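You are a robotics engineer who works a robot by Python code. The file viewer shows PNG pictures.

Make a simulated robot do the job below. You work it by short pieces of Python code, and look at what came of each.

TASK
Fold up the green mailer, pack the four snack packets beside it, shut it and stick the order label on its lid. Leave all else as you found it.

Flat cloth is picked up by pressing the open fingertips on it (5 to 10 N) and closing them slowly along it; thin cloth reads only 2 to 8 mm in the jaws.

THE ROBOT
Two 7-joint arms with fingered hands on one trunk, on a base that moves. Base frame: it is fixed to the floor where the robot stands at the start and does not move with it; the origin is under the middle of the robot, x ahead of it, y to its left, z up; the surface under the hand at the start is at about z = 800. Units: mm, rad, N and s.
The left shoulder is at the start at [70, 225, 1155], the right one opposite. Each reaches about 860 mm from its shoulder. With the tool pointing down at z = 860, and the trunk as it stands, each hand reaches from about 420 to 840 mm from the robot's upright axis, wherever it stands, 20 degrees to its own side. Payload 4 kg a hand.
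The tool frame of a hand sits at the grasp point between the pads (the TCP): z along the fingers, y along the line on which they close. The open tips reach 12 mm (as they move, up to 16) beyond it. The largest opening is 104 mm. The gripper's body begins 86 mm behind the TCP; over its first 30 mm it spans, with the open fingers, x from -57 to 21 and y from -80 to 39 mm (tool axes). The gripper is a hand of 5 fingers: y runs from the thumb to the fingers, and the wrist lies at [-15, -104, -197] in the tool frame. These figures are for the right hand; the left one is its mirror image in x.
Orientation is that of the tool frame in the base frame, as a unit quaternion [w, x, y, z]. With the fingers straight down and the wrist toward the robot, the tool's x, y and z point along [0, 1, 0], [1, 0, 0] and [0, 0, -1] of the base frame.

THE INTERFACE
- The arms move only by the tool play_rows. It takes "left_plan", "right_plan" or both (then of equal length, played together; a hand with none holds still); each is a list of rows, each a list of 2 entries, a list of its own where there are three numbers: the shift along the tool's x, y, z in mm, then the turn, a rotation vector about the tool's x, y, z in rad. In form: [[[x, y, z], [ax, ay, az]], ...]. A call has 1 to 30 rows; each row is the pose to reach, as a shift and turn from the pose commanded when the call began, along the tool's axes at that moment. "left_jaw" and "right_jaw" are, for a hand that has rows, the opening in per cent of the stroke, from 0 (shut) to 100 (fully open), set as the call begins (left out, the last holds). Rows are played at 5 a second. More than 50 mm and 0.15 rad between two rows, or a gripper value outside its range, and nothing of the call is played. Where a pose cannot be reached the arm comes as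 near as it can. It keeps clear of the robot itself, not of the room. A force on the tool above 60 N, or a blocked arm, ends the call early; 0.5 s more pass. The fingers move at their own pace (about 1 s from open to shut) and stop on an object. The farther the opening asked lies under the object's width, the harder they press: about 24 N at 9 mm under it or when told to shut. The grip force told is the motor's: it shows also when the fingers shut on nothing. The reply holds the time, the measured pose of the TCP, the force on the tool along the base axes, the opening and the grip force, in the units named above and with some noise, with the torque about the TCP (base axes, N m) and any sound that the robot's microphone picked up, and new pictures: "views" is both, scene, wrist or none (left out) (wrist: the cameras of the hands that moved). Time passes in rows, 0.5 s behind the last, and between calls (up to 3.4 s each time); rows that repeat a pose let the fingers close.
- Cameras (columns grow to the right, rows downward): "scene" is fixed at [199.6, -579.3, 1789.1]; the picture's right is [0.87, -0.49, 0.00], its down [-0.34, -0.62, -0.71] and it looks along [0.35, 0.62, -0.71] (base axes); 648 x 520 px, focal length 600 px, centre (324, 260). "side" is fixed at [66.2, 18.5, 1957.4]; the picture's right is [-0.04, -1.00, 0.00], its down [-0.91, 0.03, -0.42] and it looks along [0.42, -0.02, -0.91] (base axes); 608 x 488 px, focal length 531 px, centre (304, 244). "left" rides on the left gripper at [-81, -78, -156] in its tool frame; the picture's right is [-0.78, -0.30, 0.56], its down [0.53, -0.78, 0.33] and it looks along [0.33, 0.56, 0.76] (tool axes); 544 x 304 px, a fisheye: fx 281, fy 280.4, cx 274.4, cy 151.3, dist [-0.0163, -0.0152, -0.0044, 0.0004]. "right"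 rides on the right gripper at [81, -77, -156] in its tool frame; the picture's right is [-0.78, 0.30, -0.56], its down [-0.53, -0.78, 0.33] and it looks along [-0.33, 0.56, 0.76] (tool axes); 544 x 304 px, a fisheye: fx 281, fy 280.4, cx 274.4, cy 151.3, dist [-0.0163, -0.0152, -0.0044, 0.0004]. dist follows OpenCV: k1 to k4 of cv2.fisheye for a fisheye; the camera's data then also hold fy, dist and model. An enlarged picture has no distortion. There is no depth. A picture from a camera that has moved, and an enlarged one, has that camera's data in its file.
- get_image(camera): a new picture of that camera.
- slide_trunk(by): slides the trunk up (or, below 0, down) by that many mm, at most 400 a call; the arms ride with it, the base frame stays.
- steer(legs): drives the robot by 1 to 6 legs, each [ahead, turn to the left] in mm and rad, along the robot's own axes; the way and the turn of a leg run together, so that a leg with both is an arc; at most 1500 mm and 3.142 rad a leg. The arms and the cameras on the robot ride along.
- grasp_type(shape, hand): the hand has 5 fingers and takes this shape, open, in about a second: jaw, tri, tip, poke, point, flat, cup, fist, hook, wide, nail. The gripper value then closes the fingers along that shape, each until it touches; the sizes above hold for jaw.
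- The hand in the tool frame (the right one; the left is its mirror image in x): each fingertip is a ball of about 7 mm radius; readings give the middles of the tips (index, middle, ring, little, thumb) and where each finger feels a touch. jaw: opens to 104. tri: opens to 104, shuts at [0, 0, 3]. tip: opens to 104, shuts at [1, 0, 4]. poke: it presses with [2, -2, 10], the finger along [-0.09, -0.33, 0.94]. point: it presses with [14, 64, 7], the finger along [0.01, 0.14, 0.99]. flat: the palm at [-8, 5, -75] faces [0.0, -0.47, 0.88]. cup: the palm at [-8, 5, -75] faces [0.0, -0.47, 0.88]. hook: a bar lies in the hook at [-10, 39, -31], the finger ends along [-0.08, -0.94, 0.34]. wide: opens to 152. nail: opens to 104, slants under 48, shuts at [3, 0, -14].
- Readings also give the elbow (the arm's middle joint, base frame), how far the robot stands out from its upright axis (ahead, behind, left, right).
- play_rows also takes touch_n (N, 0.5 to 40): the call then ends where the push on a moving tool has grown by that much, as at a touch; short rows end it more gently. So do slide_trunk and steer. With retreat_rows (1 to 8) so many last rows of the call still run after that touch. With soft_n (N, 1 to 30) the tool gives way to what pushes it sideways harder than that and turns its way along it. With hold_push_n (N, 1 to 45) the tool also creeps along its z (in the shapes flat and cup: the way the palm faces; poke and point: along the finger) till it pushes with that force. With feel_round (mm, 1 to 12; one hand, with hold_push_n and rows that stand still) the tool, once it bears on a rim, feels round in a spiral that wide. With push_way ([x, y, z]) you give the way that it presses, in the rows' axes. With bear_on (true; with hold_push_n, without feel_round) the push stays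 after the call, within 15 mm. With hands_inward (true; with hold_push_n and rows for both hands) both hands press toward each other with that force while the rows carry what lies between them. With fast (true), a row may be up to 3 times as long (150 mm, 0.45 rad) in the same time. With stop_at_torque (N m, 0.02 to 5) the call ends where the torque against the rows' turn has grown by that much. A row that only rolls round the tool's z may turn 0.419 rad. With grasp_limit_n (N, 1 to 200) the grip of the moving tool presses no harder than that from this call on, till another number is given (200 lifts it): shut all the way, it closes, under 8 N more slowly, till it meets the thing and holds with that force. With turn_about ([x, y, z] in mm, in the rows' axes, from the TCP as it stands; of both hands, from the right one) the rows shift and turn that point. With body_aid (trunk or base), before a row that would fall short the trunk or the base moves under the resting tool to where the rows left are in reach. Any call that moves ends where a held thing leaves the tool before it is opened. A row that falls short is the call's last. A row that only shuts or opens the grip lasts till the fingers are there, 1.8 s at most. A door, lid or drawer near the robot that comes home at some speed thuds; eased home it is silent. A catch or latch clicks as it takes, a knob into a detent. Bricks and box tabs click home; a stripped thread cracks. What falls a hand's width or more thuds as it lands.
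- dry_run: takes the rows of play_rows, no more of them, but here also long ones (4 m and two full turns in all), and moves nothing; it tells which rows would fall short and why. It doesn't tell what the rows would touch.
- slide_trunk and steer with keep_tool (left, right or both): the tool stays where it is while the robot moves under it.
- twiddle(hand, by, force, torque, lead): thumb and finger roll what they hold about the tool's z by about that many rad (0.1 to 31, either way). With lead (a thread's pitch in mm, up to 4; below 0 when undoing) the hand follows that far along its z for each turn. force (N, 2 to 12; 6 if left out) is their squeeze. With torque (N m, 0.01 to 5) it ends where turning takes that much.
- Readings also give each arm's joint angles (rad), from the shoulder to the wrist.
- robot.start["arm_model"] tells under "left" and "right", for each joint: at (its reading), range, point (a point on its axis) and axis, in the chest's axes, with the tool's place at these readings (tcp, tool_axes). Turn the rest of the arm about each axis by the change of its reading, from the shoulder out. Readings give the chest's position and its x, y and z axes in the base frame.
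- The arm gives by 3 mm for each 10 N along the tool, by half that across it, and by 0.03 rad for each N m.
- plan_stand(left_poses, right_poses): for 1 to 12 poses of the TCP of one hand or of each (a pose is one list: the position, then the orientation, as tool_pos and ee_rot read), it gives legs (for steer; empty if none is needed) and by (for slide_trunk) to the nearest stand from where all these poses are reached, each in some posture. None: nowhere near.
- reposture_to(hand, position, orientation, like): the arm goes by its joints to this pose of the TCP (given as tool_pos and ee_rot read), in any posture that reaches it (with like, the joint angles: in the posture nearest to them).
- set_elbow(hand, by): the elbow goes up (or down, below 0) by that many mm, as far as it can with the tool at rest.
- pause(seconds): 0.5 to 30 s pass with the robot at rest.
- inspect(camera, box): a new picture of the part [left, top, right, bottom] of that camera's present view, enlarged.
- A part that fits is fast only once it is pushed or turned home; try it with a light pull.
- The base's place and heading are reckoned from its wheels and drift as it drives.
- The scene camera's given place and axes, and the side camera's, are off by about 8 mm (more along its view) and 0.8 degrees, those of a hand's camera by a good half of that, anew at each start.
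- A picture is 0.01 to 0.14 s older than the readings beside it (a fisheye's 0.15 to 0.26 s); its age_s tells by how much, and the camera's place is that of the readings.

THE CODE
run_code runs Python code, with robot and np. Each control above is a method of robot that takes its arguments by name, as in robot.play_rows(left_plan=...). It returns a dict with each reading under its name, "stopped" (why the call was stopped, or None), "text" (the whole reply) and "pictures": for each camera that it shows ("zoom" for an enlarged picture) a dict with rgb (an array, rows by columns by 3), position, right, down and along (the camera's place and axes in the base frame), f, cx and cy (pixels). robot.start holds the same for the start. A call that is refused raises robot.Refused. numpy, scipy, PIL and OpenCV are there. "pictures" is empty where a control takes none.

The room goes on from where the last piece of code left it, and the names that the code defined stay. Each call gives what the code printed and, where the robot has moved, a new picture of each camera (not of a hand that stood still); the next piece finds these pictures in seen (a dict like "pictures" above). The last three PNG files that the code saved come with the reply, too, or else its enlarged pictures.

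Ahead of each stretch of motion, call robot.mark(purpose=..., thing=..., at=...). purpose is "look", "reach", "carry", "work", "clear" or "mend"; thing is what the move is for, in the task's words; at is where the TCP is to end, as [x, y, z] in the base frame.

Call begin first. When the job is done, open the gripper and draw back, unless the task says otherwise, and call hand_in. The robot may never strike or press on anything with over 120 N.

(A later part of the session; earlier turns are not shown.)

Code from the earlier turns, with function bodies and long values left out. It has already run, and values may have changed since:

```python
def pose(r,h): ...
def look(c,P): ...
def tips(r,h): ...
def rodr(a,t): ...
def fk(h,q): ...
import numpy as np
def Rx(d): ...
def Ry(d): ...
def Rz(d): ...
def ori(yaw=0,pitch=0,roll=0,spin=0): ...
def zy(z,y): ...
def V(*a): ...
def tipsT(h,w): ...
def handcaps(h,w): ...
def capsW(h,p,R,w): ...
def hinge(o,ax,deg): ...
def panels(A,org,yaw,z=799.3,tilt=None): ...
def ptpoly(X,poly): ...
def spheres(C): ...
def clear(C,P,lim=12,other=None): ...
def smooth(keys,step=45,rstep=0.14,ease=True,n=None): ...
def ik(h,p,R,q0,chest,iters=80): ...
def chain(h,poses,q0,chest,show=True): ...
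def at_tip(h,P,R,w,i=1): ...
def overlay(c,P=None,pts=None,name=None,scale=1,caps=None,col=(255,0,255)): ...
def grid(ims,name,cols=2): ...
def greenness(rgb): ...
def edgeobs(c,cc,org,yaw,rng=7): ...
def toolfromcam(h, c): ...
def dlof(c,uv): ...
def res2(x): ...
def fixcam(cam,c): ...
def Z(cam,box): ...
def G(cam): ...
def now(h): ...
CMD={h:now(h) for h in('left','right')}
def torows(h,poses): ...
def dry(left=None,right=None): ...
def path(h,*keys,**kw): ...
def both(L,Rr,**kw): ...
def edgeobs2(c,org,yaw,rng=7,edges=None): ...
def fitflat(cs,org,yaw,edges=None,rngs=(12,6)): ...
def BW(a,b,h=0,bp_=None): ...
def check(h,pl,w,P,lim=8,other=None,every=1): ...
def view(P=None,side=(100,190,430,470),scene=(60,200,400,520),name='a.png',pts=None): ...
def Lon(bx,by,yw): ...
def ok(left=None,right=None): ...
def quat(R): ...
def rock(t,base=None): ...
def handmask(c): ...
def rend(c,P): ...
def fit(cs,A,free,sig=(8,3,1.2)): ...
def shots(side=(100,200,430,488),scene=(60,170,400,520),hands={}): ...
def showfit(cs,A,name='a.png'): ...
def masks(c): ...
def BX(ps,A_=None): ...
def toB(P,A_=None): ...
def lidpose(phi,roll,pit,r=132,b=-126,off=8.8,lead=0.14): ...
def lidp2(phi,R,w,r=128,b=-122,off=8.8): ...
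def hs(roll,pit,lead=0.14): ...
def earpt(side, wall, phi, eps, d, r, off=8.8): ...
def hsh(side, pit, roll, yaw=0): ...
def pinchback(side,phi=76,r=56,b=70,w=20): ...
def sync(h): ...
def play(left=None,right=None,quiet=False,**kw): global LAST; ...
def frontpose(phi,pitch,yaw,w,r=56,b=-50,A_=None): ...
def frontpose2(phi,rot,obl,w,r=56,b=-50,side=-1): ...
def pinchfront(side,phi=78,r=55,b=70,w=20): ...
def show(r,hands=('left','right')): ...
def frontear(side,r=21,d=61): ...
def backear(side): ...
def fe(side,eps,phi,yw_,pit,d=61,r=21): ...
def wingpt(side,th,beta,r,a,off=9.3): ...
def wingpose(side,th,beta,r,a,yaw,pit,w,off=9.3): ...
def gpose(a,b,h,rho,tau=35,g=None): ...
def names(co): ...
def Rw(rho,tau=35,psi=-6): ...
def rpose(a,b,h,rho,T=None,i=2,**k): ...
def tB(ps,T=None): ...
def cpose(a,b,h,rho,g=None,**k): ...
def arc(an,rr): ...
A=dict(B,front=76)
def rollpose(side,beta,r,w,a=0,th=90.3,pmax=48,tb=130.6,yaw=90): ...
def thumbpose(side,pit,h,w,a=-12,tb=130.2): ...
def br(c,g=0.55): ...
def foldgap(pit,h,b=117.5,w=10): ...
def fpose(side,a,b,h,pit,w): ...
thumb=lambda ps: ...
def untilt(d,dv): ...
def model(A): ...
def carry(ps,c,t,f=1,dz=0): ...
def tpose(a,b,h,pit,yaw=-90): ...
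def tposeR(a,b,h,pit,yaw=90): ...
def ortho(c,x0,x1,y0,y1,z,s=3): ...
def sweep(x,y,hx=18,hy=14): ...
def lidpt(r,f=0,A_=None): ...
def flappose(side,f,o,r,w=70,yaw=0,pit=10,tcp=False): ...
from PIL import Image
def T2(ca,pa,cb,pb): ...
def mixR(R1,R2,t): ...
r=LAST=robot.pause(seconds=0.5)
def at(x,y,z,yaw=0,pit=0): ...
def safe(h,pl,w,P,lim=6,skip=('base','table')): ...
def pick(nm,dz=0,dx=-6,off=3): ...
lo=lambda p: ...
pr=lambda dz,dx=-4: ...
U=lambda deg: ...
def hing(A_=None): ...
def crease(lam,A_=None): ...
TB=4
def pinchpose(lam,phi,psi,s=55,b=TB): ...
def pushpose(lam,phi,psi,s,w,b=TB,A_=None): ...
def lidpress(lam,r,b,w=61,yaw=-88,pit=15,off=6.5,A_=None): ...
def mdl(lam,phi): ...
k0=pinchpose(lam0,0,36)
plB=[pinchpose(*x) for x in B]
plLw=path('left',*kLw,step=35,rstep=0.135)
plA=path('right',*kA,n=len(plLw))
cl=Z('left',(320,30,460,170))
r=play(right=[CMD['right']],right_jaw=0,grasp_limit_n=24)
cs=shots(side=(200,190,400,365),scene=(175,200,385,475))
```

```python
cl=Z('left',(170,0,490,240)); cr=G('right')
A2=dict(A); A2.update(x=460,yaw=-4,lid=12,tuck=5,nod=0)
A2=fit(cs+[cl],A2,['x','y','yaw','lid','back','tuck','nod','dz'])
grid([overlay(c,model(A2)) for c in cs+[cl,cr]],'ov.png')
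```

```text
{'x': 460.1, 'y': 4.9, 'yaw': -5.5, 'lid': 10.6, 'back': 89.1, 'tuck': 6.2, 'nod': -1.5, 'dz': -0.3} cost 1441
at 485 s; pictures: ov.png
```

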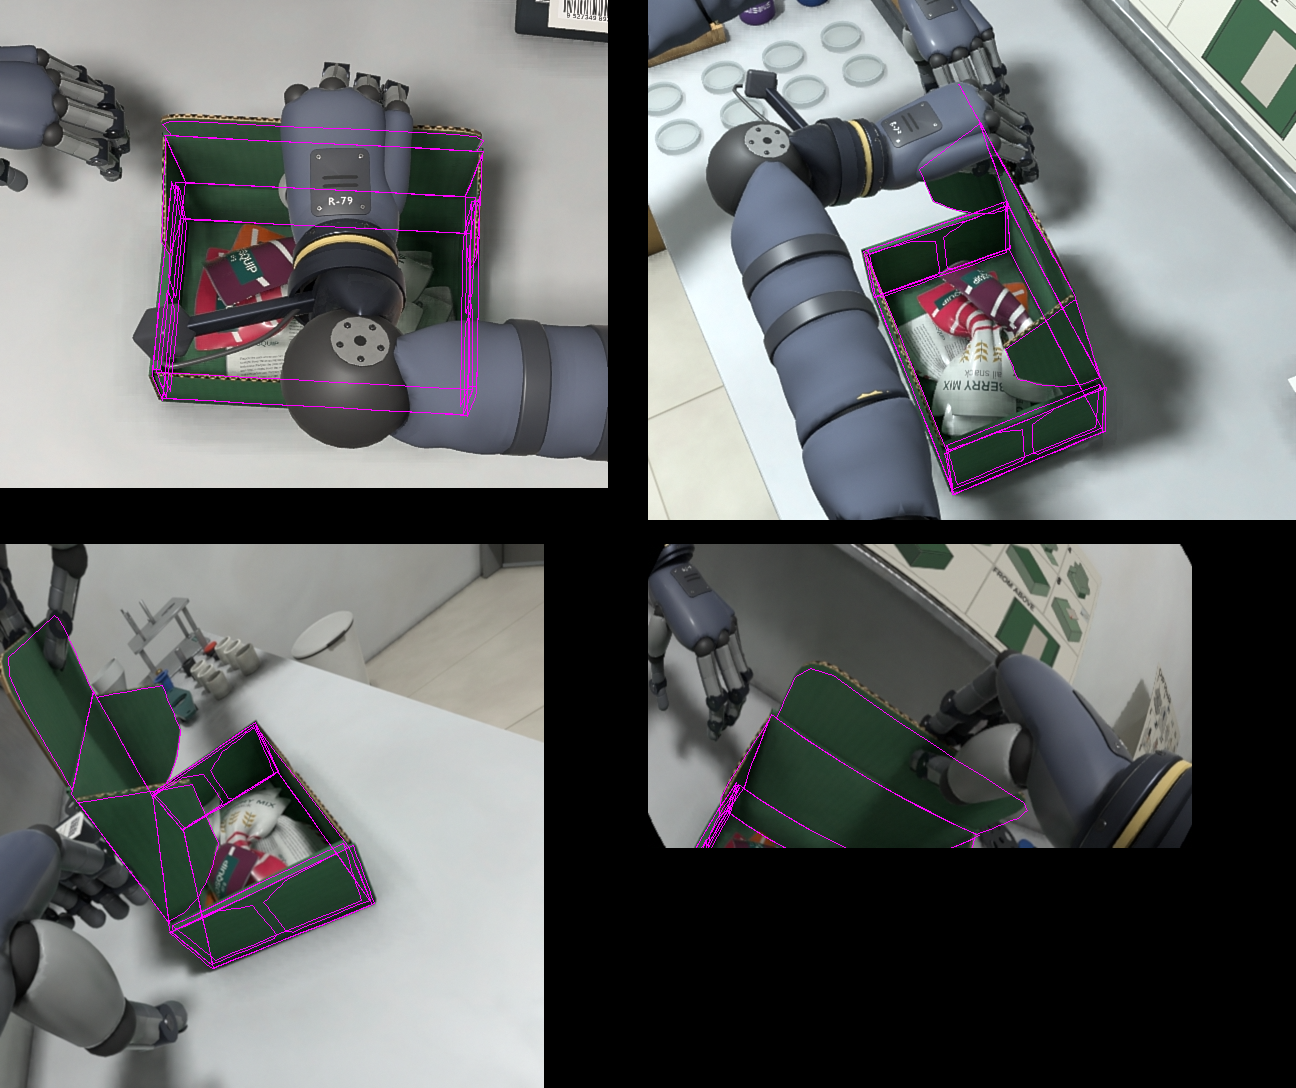

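```python
A.update(x=A2['x']+1,y=A2['y'],yaw=A2['yaw'],back=89,lid=11,nod=0,dz=0,tuck=0)
YO=3
def pinchpose(lam,phi,psi,s=55,b=TB):
    R=ori(YO,psi); return BX((crease(lam)+s*U(lam+phi)+V(0,b,0)-R@V(0,-3,2.5),R))
p,R=pose(LAST,'right'); q=toB(p+R@V(0,-3,2.5)); print('pinch now',q,np.linalg.norm((q-hing())[[0,2]]))
TB=float(q[1])
B=[(101,8,39,53),(101,15,45,53),(101.5,23,51,53.5),(102,33,57,54),(103,45,63,54.5),(104,58,68,55),(105,70,72,55)]
plB=[pinchpose(*x,b=TB) for x in B]
print(toB(CMD['right'][0]).round(1),[toB(p[0]).round(0).tolist() for p in plB])
if ok(right=plB):
    r=play(right=plB)
    print(r['right_fingertips'],r['right_elbow'])
    cs=shots(side=(200,190,400,365),scene=(175,200,385,475)); cl=Z('left',(170,0,490,240))
    A2=dict(A); A2.update(lid=16,tuck=70)
    A2=fit(cs+[cl],A2,['x','y','yaw','lid','back','tuck','nod'])
    grid([overlay(c,model(A2)) for c in cs+[cl]],'ov.png')
```

```text
pinch now [ 31.83   4.25 280.72] 207.8922432174748
[ 32.4   4.  282.8] [[33.0, 4.0, 278.0], [27.0, 4.0, 276.0], [18.0, 4.0, 272.0], [8.0, 4.0, 266.0], [-3.0, 4.0, 256.0], [-12.0, 4.0, 243.0], [-17.0, 4.0, 230.0]]
7 rows: in reach
right cmd-plan [0. 0. 0.] act-cmd [0.33 0.39 2.17]
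t 486.4 stopped None
left [524.5 191.3 960.6] F [-0.1  0.   0. ] M [-0.03, -0.04, -0.01] w 61.5 g 0.0 q [ 1.24  0.41 -0.64  0.67  1.68 -1.66 -1.39]
right [ 445.    11.1 1034.2] F [-1.6  1.2  2.7] M [-0.12, 0.2, 0.0] w 0.1 g 23.9 q [ 1.33  0.26 -1.84  1.9  -0.63 -1.81  1.73]
right_touch: [[6.3, 0.3, 1.5], [-10.7, -0.8, 0.1], [-26.7, -0.9, -1.1], -, [-1.3, -3.9, 4.0]] | stops so far: 1, the hardest at 66 N
[[6.2, 3.8, 3.9], [-11.0, 3.8, 3.0], [-26.2, 3.2, 0.6], [-42.0, 11.4, -12.3], [-0.5, -10.1, 1.7]] [248.9, -294.3, 1077.7]
{'x': 502.1, 'y': -0.5, 'yaw': -6.8, 'lid': 36.8, 'back': 91.3, 'tuck': 8.2, 'nod': 0.2} cost 1242
at 487 s; pictures: scene, right, side, ov.png
```

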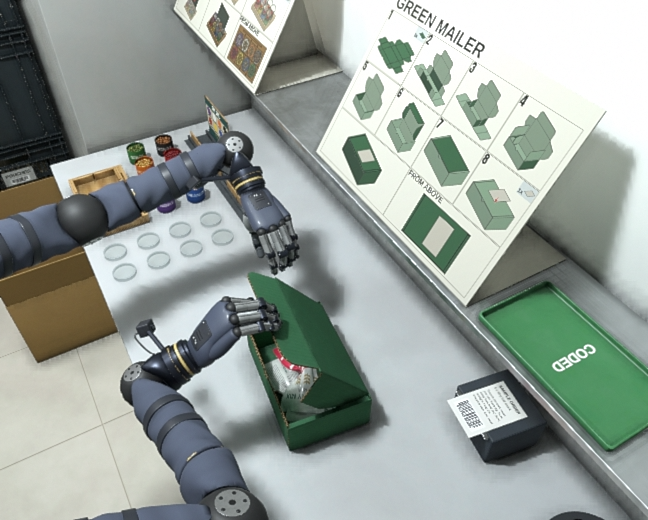

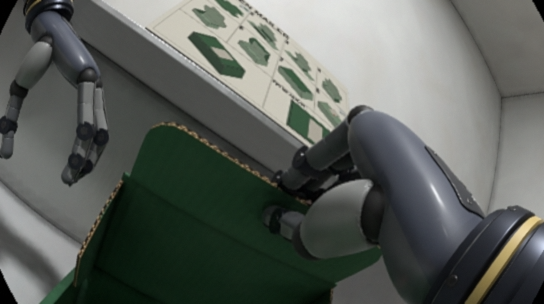

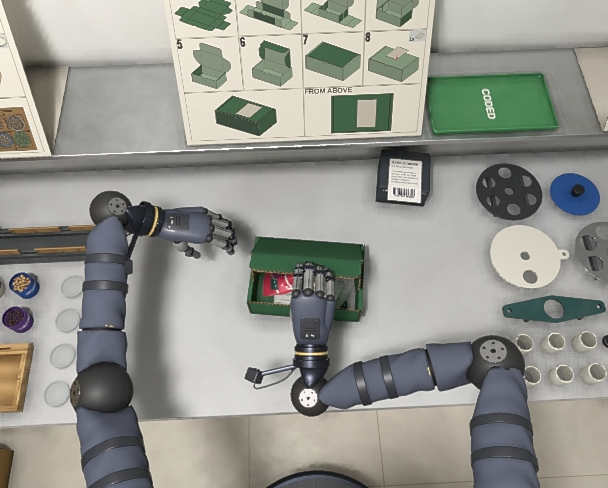

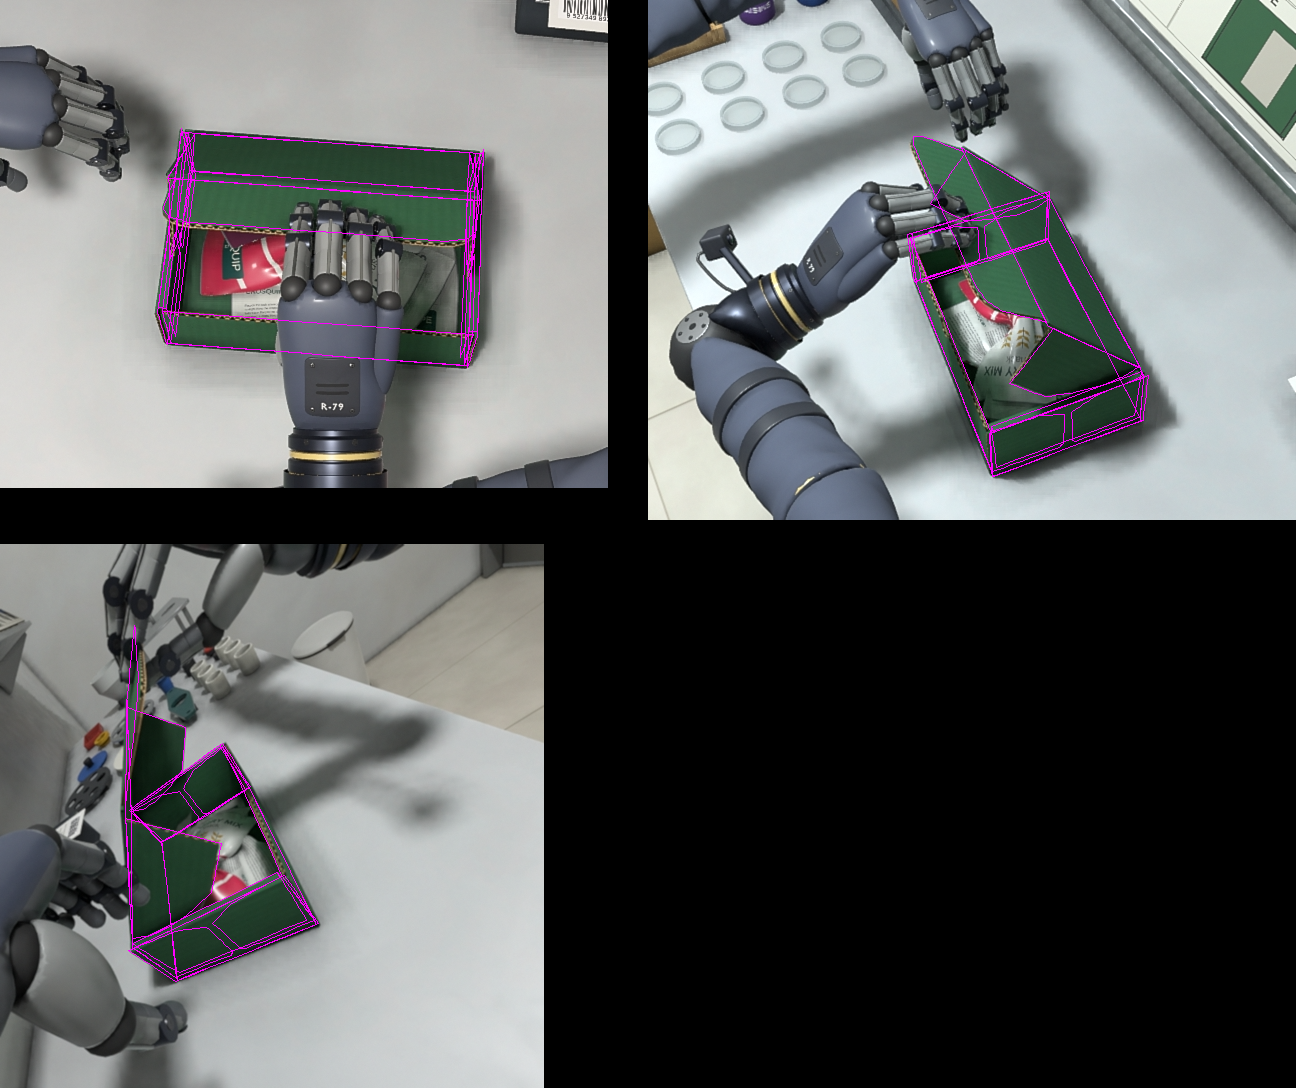

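```python
A.update(A2); A.update(nod=0)
robot.mark(purpose='mend',thing='green mailer (reach behind it)',at=CMD['right'][0].tolist())
r=LAST=robot.steer(legs=[[85,0]],keep_tool='right')
show(r); print(r['robot x, y, heading'],r['chest position'],r['right_elbow'])
```

```text
t 491.9 stopped stopped in leg 1: the robot was blocked (the scanner: something stands in an arm's way); the commanded pose is now the measured one
left [593.1 192.  959.4] F [ 0.3  0.2 -0.3] M [-0.01, -0.03, 0.02] w 61.5 g 0.0 q [ 1.25  0.41 -0.64  0.67  1.68 -1.66 -1.39]
right [ 443.4   10.7 1032.5] F [-0.2 -0.8  1. ] M [-0.12, 0.18, 0.06] w 0.1 g 24.1 q [ 1.29  0.24 -1.88  2.09 -0.7  -2.    1.61]
right_touch: [[6.1, 0.4, 1.9], [-10.1, -1.1, 1.0], [-26.9, -1.0, -1.9], -, [-0.7, -5.2, 4.0]] | stops so far: 2, the hardest at 66 N
[-65.8, -4.9, -0.0] [-66.7, -2.4, 1156.1] [311.1, -286.1, 1058.8]
at 492 s; pictures: scene, left, side
```

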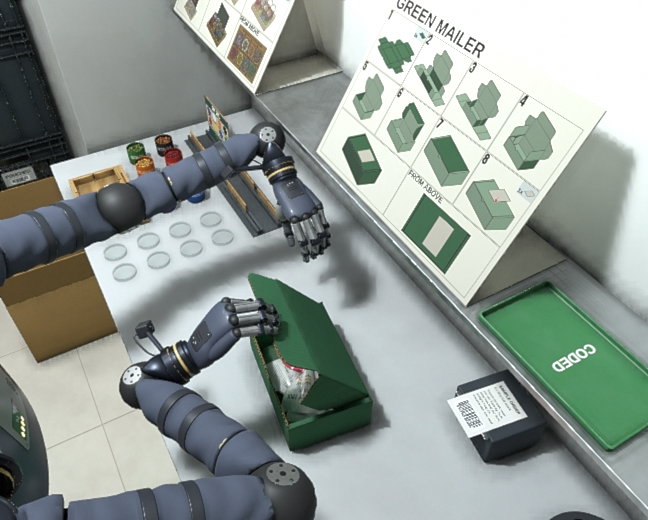

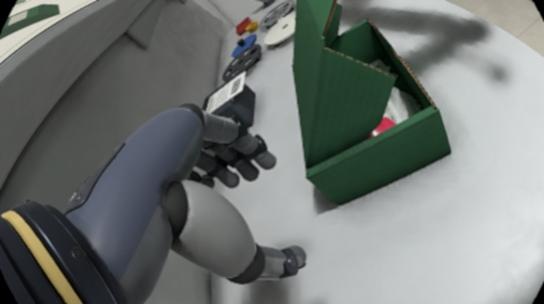

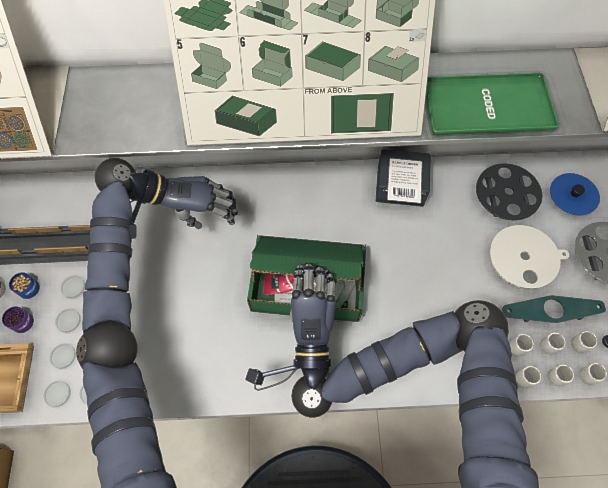

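```python
sync('left');sync('right'); print(CMD['left'][0],CMD['right'][0])
cs=shots(side=(200,190,400,365),scene=(195,220,405,475)); cl=Z('left',(210,0,500,240)); cr=G('right')
A2=fit(cs,A,['x','y','yaw','lid','back','tuck'],sig=(3,1.2))
A3=fit([cl],A2,['x','y','yaw'],sig=(3,1.2))
grid([overlay(c,model(A2)) for c in cs+[cl,cr]],'ov.png')
```

```text
[590.5 191.7 961.5] [ 443.9    11.05 1032.1 ]
{'x': 504.3, 'y': -3.0, 'yaw': -8.1, 'lid': 37.2, 'back': 92.4, 'tuck': 7.0} cost 998
{'x': 503.8, 'y': -3.0, 'yaw': -8.1} cost 115
at 492 s; pictures: scene, side, ov.png
```

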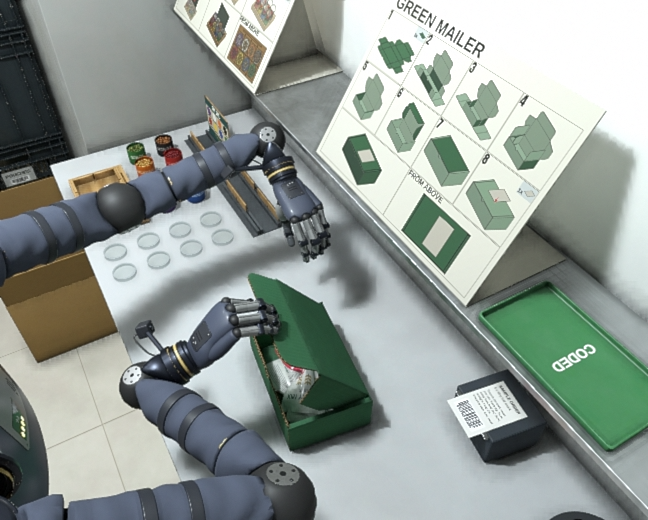

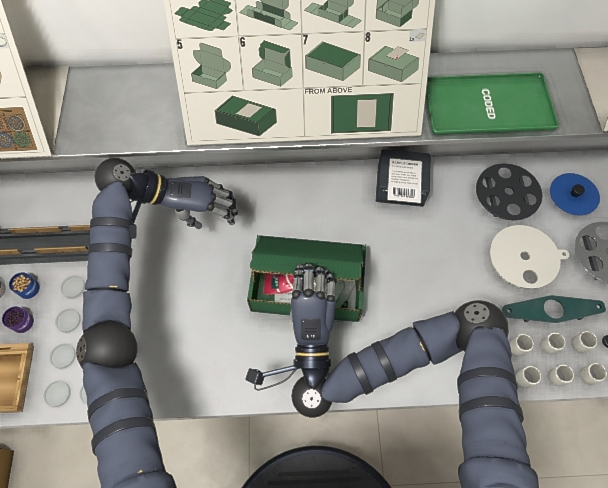

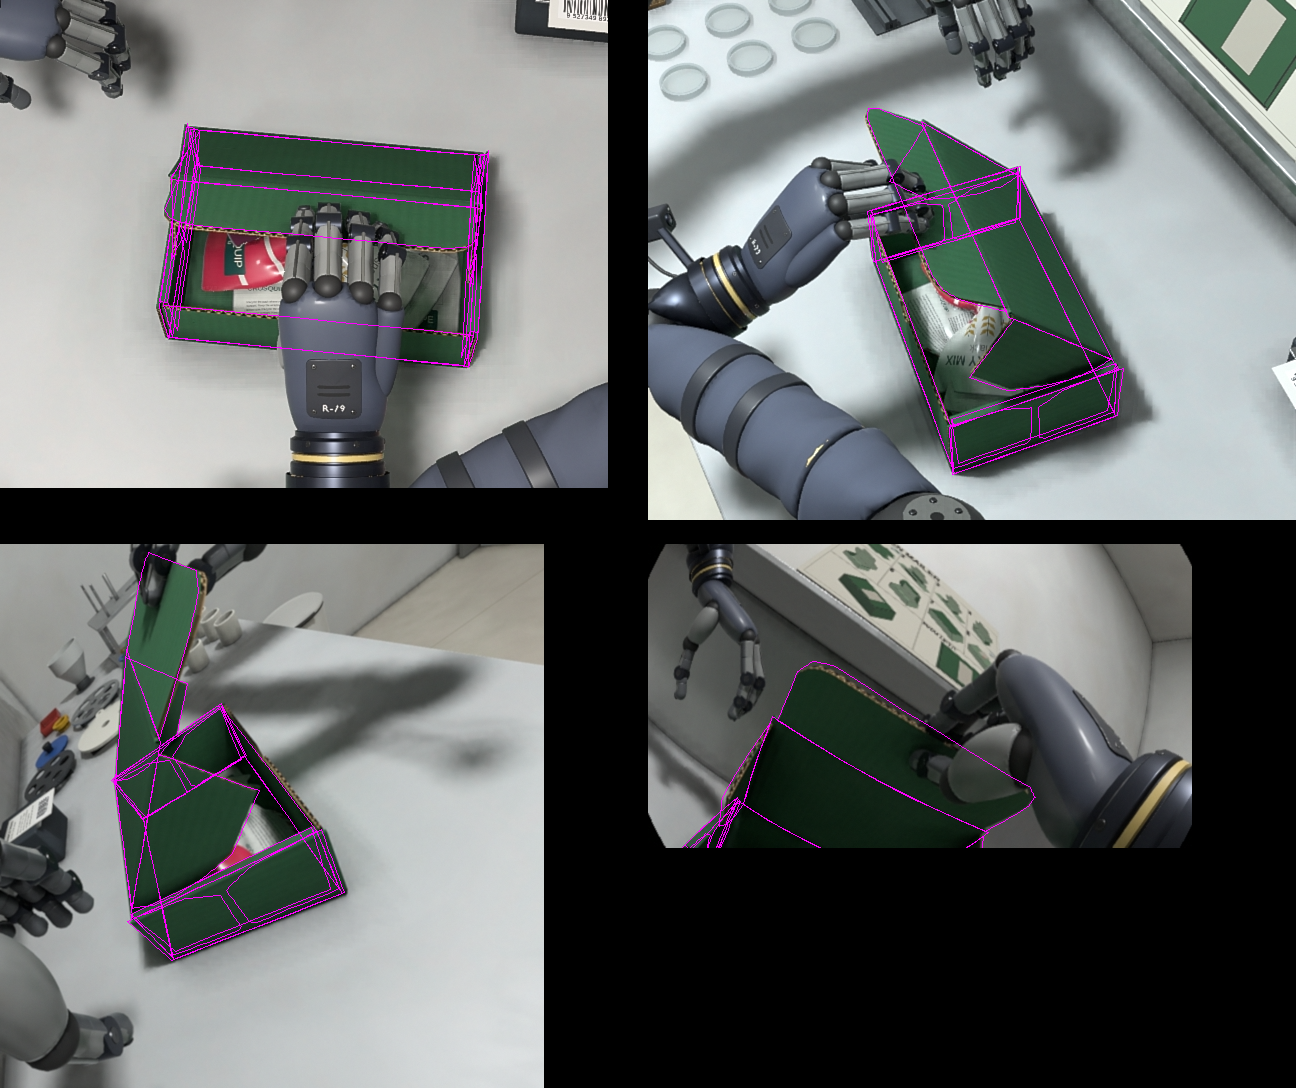

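```python
A.update(A2); A.update(back=91,lid=38.6,tuck=9); P=model(A)
ch=V(*LAST['chest position']); qR=np.array(LAST['right_joint angles']); qL=np.array(LAST['left_joint angles'])
def dists(h,pose_,w,P,keys):
    out={}
    for c_ in capsW(h,*pose_,w):
        o=clear([c_],{k:P[k] for k in keys},25)
        o=[x for x in o if not x.startswith('table')]
        if o: out.setdefault(c_[0],[]).append(o)
    return out
def stopR(yaw,pit,lean): return Ry(-lean)@ori(yaw,pit)
print(stopR(-90,18,15).round(2))
for yaw,lean,a_ in [(-90,14,97),(-86,14,97),(-94,14,97)]:
    ps=BX((V(a_,12,58),stopR(yaw,16,lean)))
    print(yaw,lean,a_,toB(ps[0]+tipsT('left',61)@ps[1].T)[[0,4]].round(0).tolist())
    print('   ',dists('left',ps,61,P,['back','lid','tuck','dustL','outL']))
    _=chain('left',[('s',ps)],qL,ch)
```

```text
[[ 0.97 -0.08  0.25]
 [ 0.   -0.95 -0.31]
 [ 0.26  0.3  -0.92]]
-90 14 97 [[89.0, -25.0, 63.0], [100.0, 48.0, 46.0]]
    {'i1': [['back:i1 11', 'lid:i1 7']], 'i2': [['back:i2 1', 'lid:i2 1']], 'i3': [['back:i3 3', 'lid:i3 3']], 'm2': [['back:m2 18', 'lid:m2 18']], 'm3': [['back:m3 19', 'lid:m3 19']], 't1': [['back:t1 8', 'lid:t1 3']], 't2': [['back:t2 3', 'lid:t2 3']], 't3': [['back:t3 11', 'lid:t3 15']], 'palm': [['lid:palm 18']], 'cam': [['lid:cam 4', 'tuck:cam 17', 'dustL:cam 0']], 'stalk': [['lid:stalk 17', 'dustL:stalk 17']]}
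s          err    0 0.00 margin j2 0.52 q [ 1.11  0.12 -0.79  0.69  1.64 -1.27 -1.6 ] elb [ 305.  249. 1023.] wr [ 600.  152. 1019.]
-86 14 97 [[92.0, -25.0, 64.0], [98.0, 47.0, 45.0]]
    {'i1': [['back:i1 12', 'lid:i1 9']], 'i2': [['back:i2 3', 'lid:i2 3']], 'i3': [['back:i3 5', 'lid:i3 5']], 'm2': [['back:m2 21', 'lid:m2 21']], 'm3': [['back:m3 22', 'lid:m3 22']], 't1': [['back:t1 7', 'lid:t1 0']], 't2': [['back:t2 0', 'lid:t2 0']], 't3': [['back:t3 8', 'lid:t3 13']], 'palm': [['lid:palm 18']], 'cuff': [['lid:cuff 21', 'dustL:cuff 21']], 'cam': [['lid:cam 5', 'tuck:cam 14', 'dustL:cam -6']], 'stalk': [['lid:stalk 12', 'dustL:stalk 12']]}
s          err    0 0.00 margin j2 0.56 q [ 1.07  0.16 -0.78  0.79  1.62 -1.21 -1.51] elb [ 298.  260. 1011.] wr [ 589.  154. 1017.]
-94 14 97 [[87.0, -24.0, 63.0], [102.0, 47.0, 46.0]]
    {'i1': [['back:i1 10', 'lid:i1 6']], 'i2': [['back:i2 -1', 'lid:i2 -1']], 'i3': [['back:i3 1', 'lid:i3 1']], 'm1': [['back:m1 25', 'lid:m1 23']], 'm2': [['back:m2 15', 'lid:m2 15']], 'm3': [['back:m3 16', 'lid:m3 16']], 't1': [['back:t1 10', 'lid:t1 7']], 't2': [['back:t2 7', 'lid:t2 7']], 't3': [['back:t3 14', 'lid:t3 17']], 'palm': [['lid:palm 18']], 'cam': [['lid:cam 6', 'tuck:cam 21', 'dustL:cam 6']], 'stalk': [['lid:stalk 22', 'dustL:stalk 22']]}
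s          err    0 0.00 margin j2 0.48 q [ 1.16  0.08 -0.79  0.57  1.65 -1.34 -1.7 ] elb [ 311.  234. 1037.] wr [ 610.  149. 1022.]
at 492 s; pictures: none, as the robot has not moved
```

```python
Rs=stopR(-90,22,10)
for a_ in (96,94):
    ps=BX((V(a_,20,54),Rs))
    print(a_,toB(ps[0]+tipsT('left',61)@ps[1].T)[[0,4]].round(0).tolist())
    for lam,phi in ((130,9),(124,70),(150,105)):
        print('   ',lam,{k:v[0] for k,v in dists('left',ps,61,mdl(lam,phi),['back','lid','tuck','dustL','outL']).items() if k in('i2','i3','t1','t2','cam','cuff')})
    _=chain('left',[('s',ps)],qL,ch)
print(toB(CMD['left'][0]))
kS=[BX((V(98,120,125),stopR(-89,18,5))),BX((V(108,45,75),stopR(-90,21,9))),BX((V(103,21,55),Rs)),BX((V(94,20,54),Rs))]
plS=path('left',*kS,step=26)
check('left',plS,61,P,lim=12); ok(left=plS)
YO=3
p,R=pose(LAST,'right'); q=toB(p+R@V(0,-3,2.5)); print('pinch now',q,np.linalg.norm((q-hing())[[0,2]]),np.degrees(np.arctan2(*(q-hing())[[2,0]])))
TB=float(q[1])
B=[(129.5,14,78,54),(129,22,83,54),(128,32,86,54.5),(127,44,88,55),(126,57,88,55),(125.5,72,88,55)]
plB=[pinchpose(*x,b=TB) for x in B]
print(toB(CMD['right'][0]).round(1),[toB(p[0]).round(0).tolist() for p in plB])
_=chain('right',[(str(i),p) for i,p in enumerate(plB)],qR,ch)
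ok(right=plB)
```

```text
96 [[88.0, -16.0, 64.0], [99.0, 54.0, 38.0]]
    130 {'i2': ['back:i2 1', 'lid:i2 1'], 'i3': ['back:i3 3', 'lid:i3 3'], 't1': ['back:t1 2', 'lid:t1 0', 'dustL:t1 20'], 't2': ['back:t2 3', 'lid:t2 3'], 'cam': ['lid:cam 23', 'dustL:cam 21']}
    124 {'i2': ['back:i2 1', 'lid:i2 1'], 'i3': ['back:i3 3', 'lid:i3 3'], 't1': ['back:t1 2', 'lid:t1 -0', 'dustL:t1 20'], 't2': ['back:t2 3', 'lid:t2 3'], 'cam': ['dustL:cam 21']}
    150 {'i2': ['back:i2 1', 'lid:i2 1'], 'i3': ['back:i3 3', 'lid:i3 3'], 't1': ['back:t1 2', 'lid:t1 2', 'dustL:t1 21'], 't2': ['back:t2 3', 'lid:t2 3']}
s          err    0 0.00 margin j4 0.38 q [ 1.16  0.04 -0.64  0.41  1.64 -1.39 -1.75] elb [ 312.  225. 1039.] wr [ 616.  174. 1000.]
94 [[86.0, -16.0, 64.0], [97.0, 54.0, 38.0]]
    130 {'i2': ['back:i2 -1', 'lid:i2 -1'], 'i3': ['back:i3 1', 'lid:i3 1'], 't1': ['back:t1 1', 'lid:t1 -1', 'dustL:t1 20'], 't2': ['back:t2 1', 'lid:t2 1'], 'cam': ['lid:cam 23', 'dustL:cam 21']}
    124 {'i2': ['back:i2 -1', 'lid:i2 -1'], 'i3': ['back:i3 1', 'lid:i3 1'], 't1': ['back:t1 1', 'lid:t1 -2', 'dustL:t1 19'], 't2': ['back:t2 1', 'lid:t2 1'], 'cuff': ['lid:cuff 24', 'dustL:cuff 24'], 'cam': ['dustL:cam 21']}
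    150 {'i2': ['back:i2 -1', 'lid:i2 -1'], 'i3': ['back:i3 1', 'lid:i3 1'], 't1': ['back:t1 1', 'lid:t1 1', 'dustL:t1 21'], 't2': ['back:t2 1', 'lid:t2 1']}
s          err    0 0.00 margin j4 0.42 q [ 1.15  0.06 -0.65  0.45  1.65 -1.39 -1.73] elb [ 310.  229. 1035.] wr [ 614.  174. 1000.]
[ 57.97 204.86 159.8 ]
8 [612.   5. 859.] ['back:t1 10', 'lid:t1 10']
9 [600.   4. 856.] ['back:i2 -1', 'lid:t1 -1']
10 rows: left hand would fall short: row 5, 6, 7, 8, 9 (row 5: the arm is stretched; short by 22.0 mm and 0.017 rad; another posture of the arm reaches the last pose; with body_aid the robot looks for a place from which the rows are in reach)
left 
pinch now [-60.84   5.09 227.15] 201.83928480050935 132.35188659714603
[-61.8   5.4 230.4] [[-65.0, 5.0, 229.0], [-68.0, 5.0, 223.0], [-70.0, 5.0, 217.0], [-71.0, 5.0, 209.0], [-70.0, 5.0, 199.0], [-66.0, 5.0, 186.0]]
0          err    0 0.00 margin j4 0.51 q [ 0.33  0.12 -1.07  2.   -1.48 -1.16  1.23] elb [ 120. -250.  848.] wr [226.  15. 969.]
1          err    0 0.00 margin j2 0.55 q [ 0.34  0.15 -1.1   1.95 -1.6  -1.17  1.35] elb [ 120. -260.  849.] wr [229.  15. 945.]
2          err    0 0.00 margin j2 0.57 q [ 0.34  0.17 -1.13  1.91 -1.68 -1.19  1.43] elb [ 122. -265.  850.] wr [231.  15. 928.]
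3          err    0 0.00 margin j2 0.58 q [ 0.35  0.18 -1.15  1.87 -1.73 -1.22  1.5 ] elb [ 123. -269.  851.] wr [233.  15. 913.]
4          err    0 0.00 margin j2 0.59 q [ 0.35  0.19 -1.15  1.84 -1.74 -1.23  1.53] elb [ 122. -270.  851.] wr [235.  15. 903.]
5          err    0 0.00 margin j2 0.59 q [ 0.35  0.19 -1.16  1.8  -1.76 -1.24  1.57] elb [ 122. -271.  851.] wr [238.  14. 890.]
6 rows: in reach
at 492 s; pictures: scene, side
```

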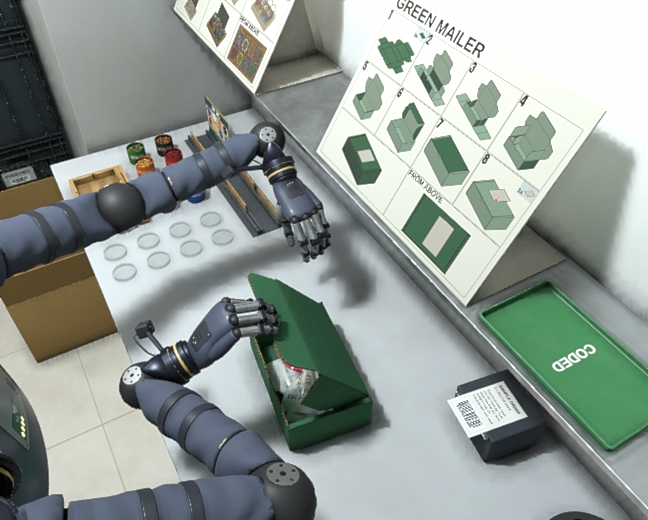

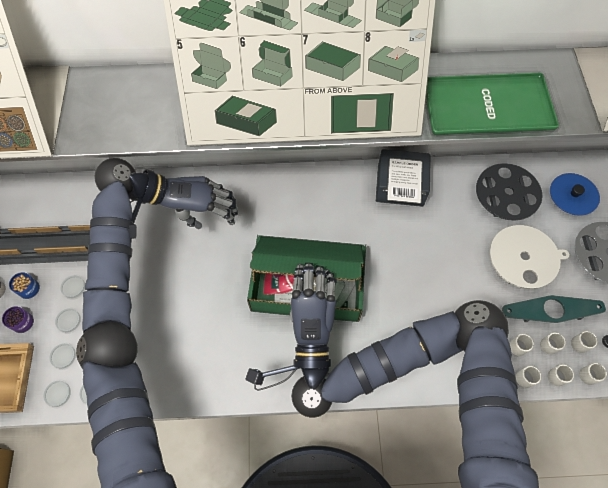

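```python
Rs=stopR(-90,21,13)
kS=[BX((V(84,135,135),stopR(-86,17,12))),BX((V(104,60,90),stopR(-87,19,20))),BX((V(108,26,60),stopR(-89,20,19))),BX((V(97,20,54),Rs))]
plS=path('left',*kS,step=24,rstep=0.12)
check('left',plS,61,P,lim=12)
_=chain('left',[(str(i),p) for i,p in enumerate(plS)][::2],qL,ch)
if ok(left=plS) and safe('left',plS[:-2],61,P,4):
    robot.mark(purpose='reach',thing='rear wall of the green mailer',at=plS[-1][0].tolist())
    r=play(left=plS)
    cs=shots(side=(200,170,400,345),scene=(195,220,405,475))
    A2=fit(cs,A,['x','y','yaw','lid','back','tuck'],sig=(3,1.2))
```

```text
8 [615.  12. 866.] ['back:i2 12', 'lid:t1 9']
9 [613.   6. 859.] ['back:t1 7', 'lid:t1 6']
10 [603.   3. 856.] ['back:i2 1', 'lid:t1 -0']
0          err    0 0.00 margin j6 0.44 q [ 1.26  0.45 -0.81  0.73  1.83 -1.56 -1.4 ] elb [ 296.  353. 1077.] wr [ 604.  334. 1118.]
2          err    0 0.00 margin j6 0.51 q [ 1.21  0.41 -0.77  0.79  1.79 -1.49 -1.46] elb [ 297.  341. 1061.] wr [ 602.  302. 1104.]
4          err    0 0.00 margin j6 0.61 q [ 1.14  0.34 -0.72  0.83  1.72 -1.4  -1.53] elb [ 297.  319. 1039.] wr [ 599.  260. 1079.]
6          err    0 0.00 margin j2 0.65 q [ 1.07  0.25 -0.68  0.83  1.66 -1.29 -1.62] elb [ 294.  292. 1016.] wr [ 594.  216. 1043.]
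8          err    0 0.00 margin j2 0.55 q [ 1.07  0.15 -0.68  0.7   1.64 -1.27 -1.72] elb [ 299.  258. 1013.] wr [ 600.  181. 1012.]
10         err    0 0.00 margin j2 0.49 q [ 1.12  0.09 -0.68  0.55  1.66 -1.34 -1.72] elb [ 306.  239. 1025.] wr [ 609.  172. 1002.]
11 rows: in reach
left cmd-plan [0. 0. 0.] act-cmd [ 0.34 -0.49  0.4 ]
t 495.3 stopped None
left [603.5   2.7 856.1] F [-0.8  0.7 -0.9] M [0.01, 0.03, 0.01] w 61.5 g 0.0 q [ 1.11  0.07 -0.62  0.53  1.6  -1.36 -1.74]
right [ 443.3   10.9 1032.5] F [-0.1 -0.1 -0.3] M [-0.1, 0.18, 0.03] w 0.1 g 23.8 q [ 1.29  0.24 -1.88  2.09 -0.7  -2.    1.61]
right_touch: [[6.2, -0.3, 1.8], [-10.2, -1.5, 0.2], [-27.8, -2.1, -2.0], -, [0.3, -5.4, 4.0]] | stops so far: 2, the hardest at 66 N
{'x': 504.7, 'y': -2.9, 'yaw': -8.3, 'lid': 37.6, 'back': 92.4, 'tuck': 4.9} cost 980
at 495 s; pictures: scene, left, side, 1481_zoom.png, 1482_zoom.png
```

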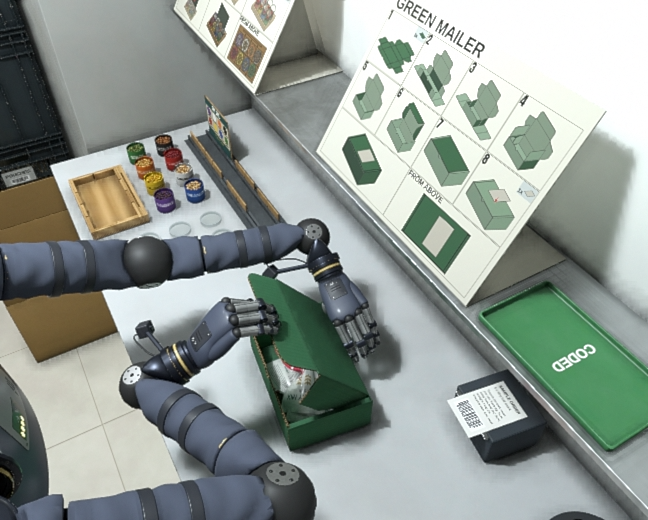

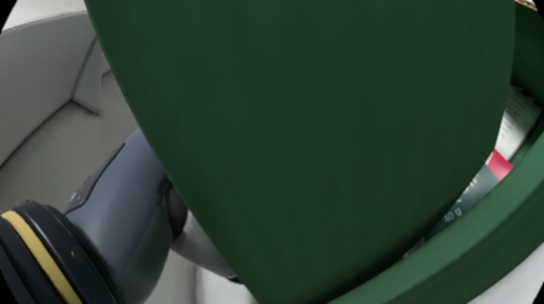

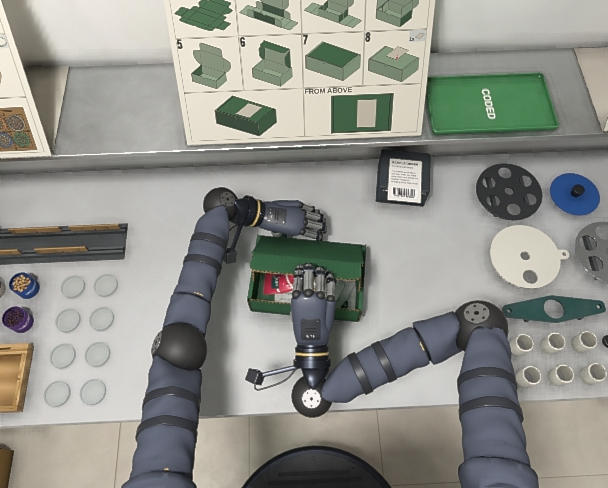

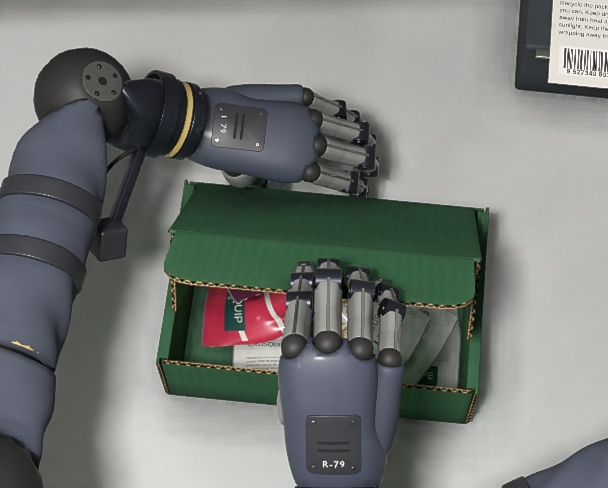

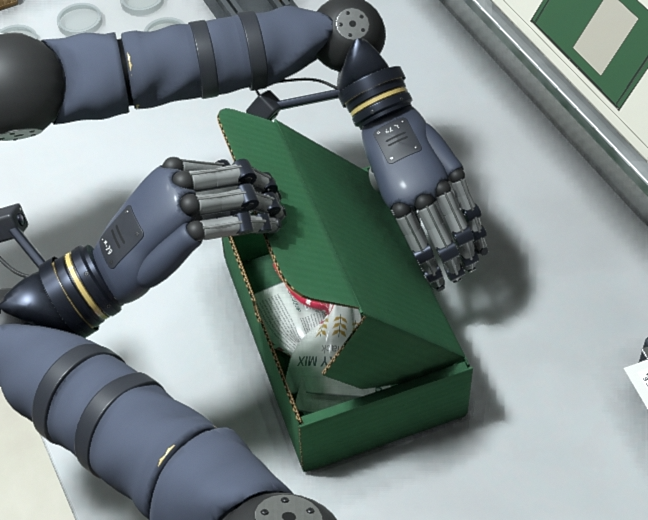

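```python
A.update(x=504.6,y=-3,yaw=-8.2,back=87.5,lid=42.5)
B=[(131,14,78,53),(130.5,22,83,52),(129.5,32,86,52.5),(128.5,44,88,53.5),(127,57,88,54),(126,72,88,54)]
plB=[pinchpose(*x,b=TB) for x in B]
print(toB(CMD['right'][0]).round(1),[toB(p[0]).round(0).tolist() for p in plB])
if ok(right=plB[:4]):
    robot.mark(purpose='work',thing='tuck flap of the green mailer',at=plB[-1][0].tolist())
    r=play(right=plB[:4]); print(r['right_fingertips'],r['right_elbow'])
    cs=shots(side=(200,170,400,345),scene=(195,220,405,475)); cr=G('right')
    A2=dict(A); A2.update(tuck=40)
    A2=fit(cs,A2,['x','y','yaw','lid','back','tuck'])
    grid([overlay(c,model(A2)) for c in cs+[cr]],'ov.png')
```

```text
[-62.1   5.2 230.4] [[-63.0, 5.0, 224.0], [-65.0, 5.0, 219.0], [-67.0, 5.0, 213.0], [-68.0, 5.0, 205.0], [-66.0, 5.0, 196.0], [-61.0, 5.0, 185.0]]
4 rows: in reach
right cmd-plan [0. 0. 0.] act-cmd [-4.62  1.45  3.3 ]
t 496.6 stopped None
left [602.8   3.9 855.4] F [ 5.2 -0.2  0.3] M [0.07, 0.09, 0.11] w 59.8 g 0.0 q [ 1.12  0.07 -0.63  0.52  1.6  -1.36 -1.73]
right [ 433.1   13.1 1009.6] F [-6.6  1.   7.9] M [-0.27, 0.1, -0.05] w 0.2 g 24.2 q [ 1.06  0.22 -1.89  1.87 -1.19 -1.95  1.57]
left_touch: [[-13.4, 42.4, -13.3], -, -, -, [-11.1, -45.2, -49.1]] | right_touch: [[5.9, -0.6, 2.2], [-9.8, -1.1, 0.8], [-26.6, -1.5, -1.0], [-42.7, 2.0, -14.4], [0.3, -4.1, 3.0]] | stops so far: 2, the hardest at 66 N
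[[5.5, 3.6, 3.9], [-9.6, 4.0, 1.4], [-28.0, 4.0, 0.3], [-43.3, 7.8, -12.6], [0.7, -7.6, 1.6]] [286.5, -283.7, 991.1]
{'x': 506.5, 'y': -3.5, 'yaw': -9.2, 'lid': 38.3, 'back': 92.2, 'tuck': 30.2} cost 762
at 497 s; pictures: scene, right, side, ov.png
```

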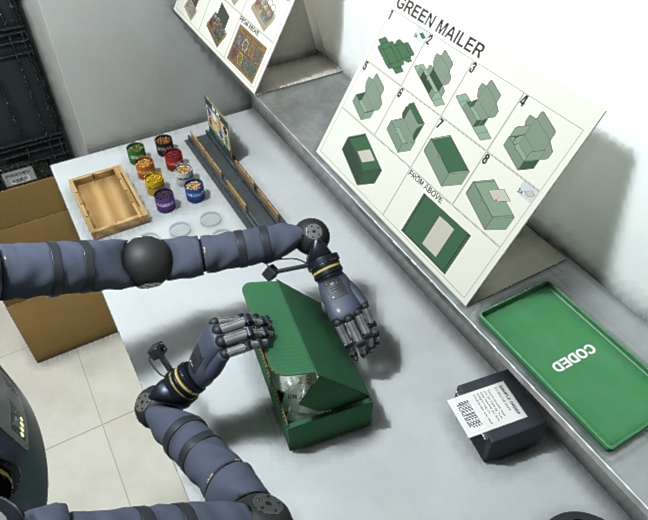

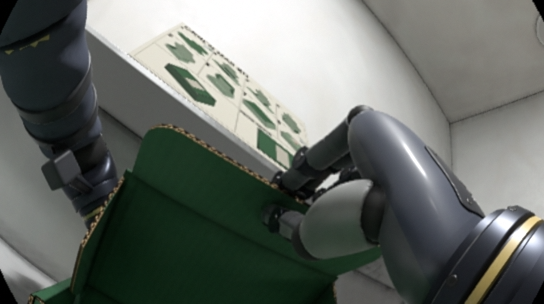

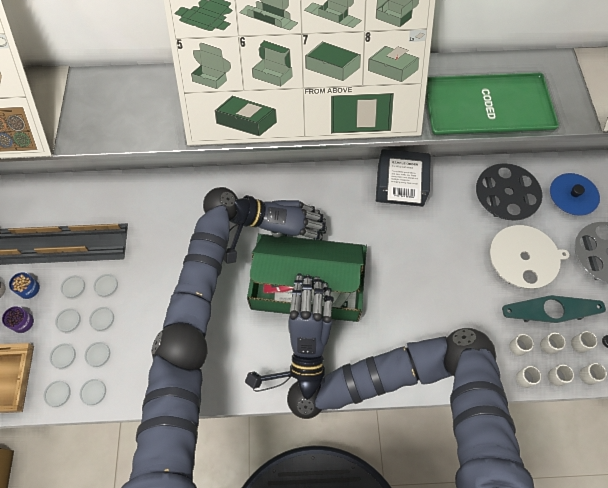

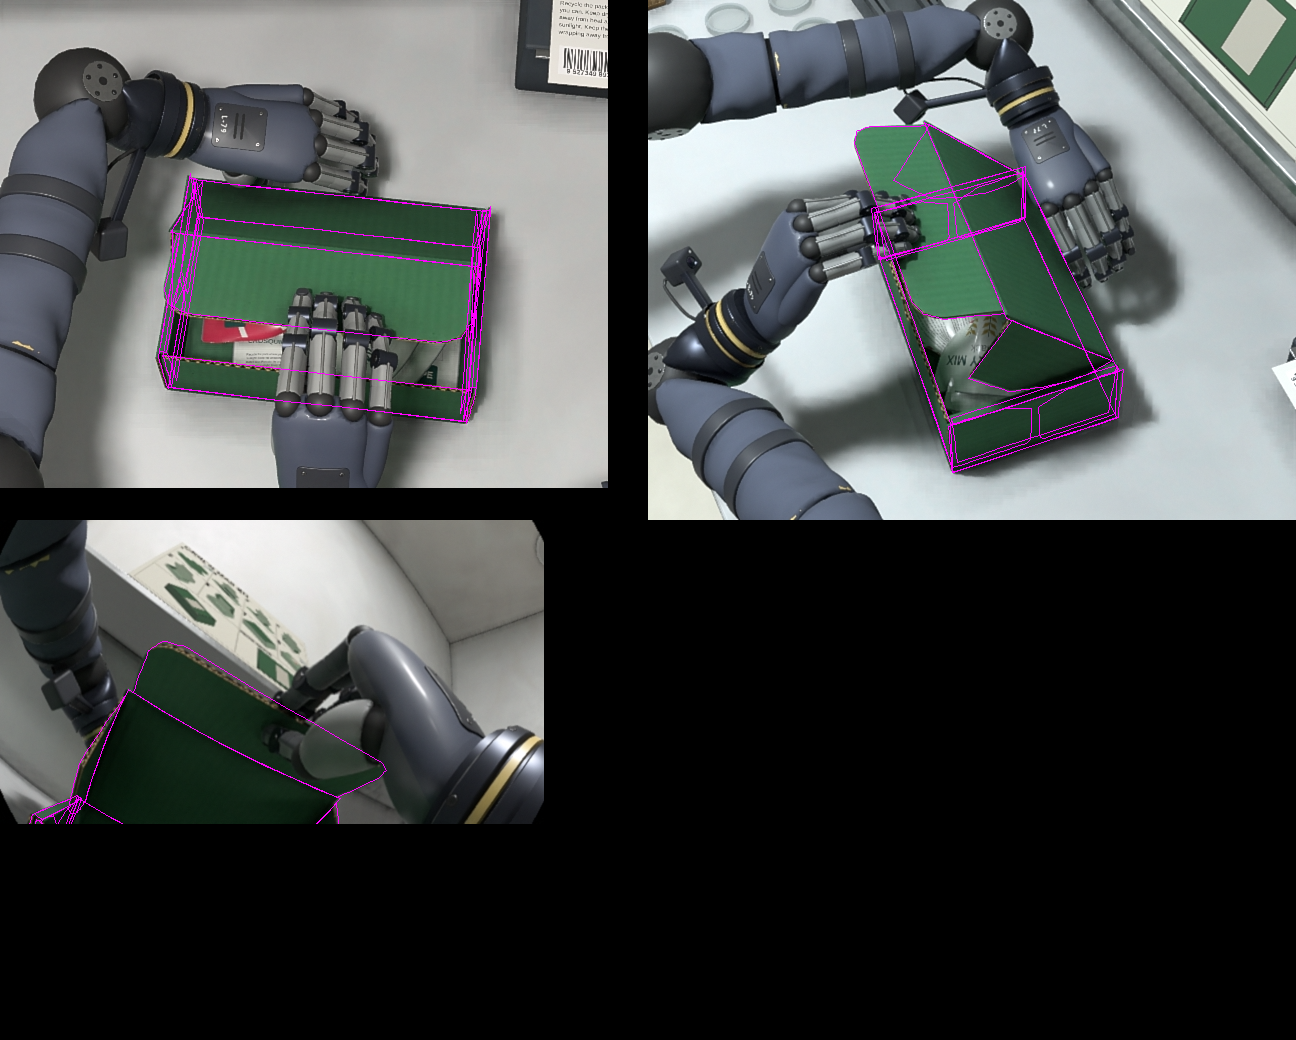

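```python
A.update(A2)
p,R=pose(LAST,'right'); q=toB(p+R@V(0,-2,2.5)); cq=crease(A['back']+A['lid']); print(q,cq,np.linalg.norm((q-cq)[[0,2]]),np.degrees(np.arctan2(*(q-cq)[[2,0]])))
YO=3.5; TB=float(q[1])-1
comp=V(2,0,-2)
B=[(130,48,88,53),(129,62,88,53),(128,76,88,53)]
plB=[pinchpose(*x,b=TB) for x in B]; plB=[(p+comp,R) for p,R in plB]
print(toB(CMD['right'][0]).round(1),[toB(p[0]).round(0).tolist() for p in plB])
plB=plB+[plB[-1]]
if ok(right=plB):
    r=play(right=plB); print(r['right_fingertips'],r['right_elbow'])
    cs=shots(side=(200,170,400,345),scene=(195,220,405,475)); cr=G('right')
    A2=dict(A); A2.update(tuck=72,lid=36)
    A2=fit(cs,A2,['x','y','yaw','lid','back','tuck'])
    grid([overlay(c,model(A2)) for c in cs+[cr]],'ov.png')
```

```text
[-72.74   4.8  205.81] [-23.21   0.   191.29] 51.61054147464232 163.66530894932694
[-70.4   3.9 204.6] [[-76.0, 4.0, 195.0], [-73.0, 4.0, 185.0], [-67.0, 4.0, 175.0]]
4 rows: in reach
right cmd-plan [0. 0. 0.] act-cmd [-5.18  2.85  6.12]
t 497.9 stopped None
left [603.3   3.8 855.9] F [4.9 0.6 0. ] M [0.05, 0.14, 0.09] w 62.3 g 0.1 q [ 1.12  0.07 -0.63  0.52  1.6  -1.36 -1.73]
right [435.8  14.  982.7] F [-5.8 -0.2  7.4] M [-0.24, -0.2, -0.04] w 0.2 g 23.7 q [ 0.95  0.23 -1.83  1.78 -1.28 -1.89  1.61]
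left_touch: [[-12.7, 43.0, -13.8], -, -, -, [-10.2, -45.2, -47.4]] | right_touch: [[4.1, -1.1, 5.1], [-12.9, 0.5, 7.1], [-27.4, -1.4, 1.5], -, [0.2, -6.0, -0.4]] | stops so far: 2, the hardest at 66 N
[[4.5, 3.0, 4.0], [-9.6, 4.0, 1.4], [-27.3, 3.5, -0.8], [-41.7, 5.7, -12.6], [-0.4, -9.6, 1.1]] [264.8, -281.4, 960.7]
{'x': 507.0, 'y': -3.3, 'yaw': -9.3, 'lid': 36.4, 'back': 92.7, 'tuck': 70.2} cost 571
at 498 s; pictures: scene, right, side, ov.png
```

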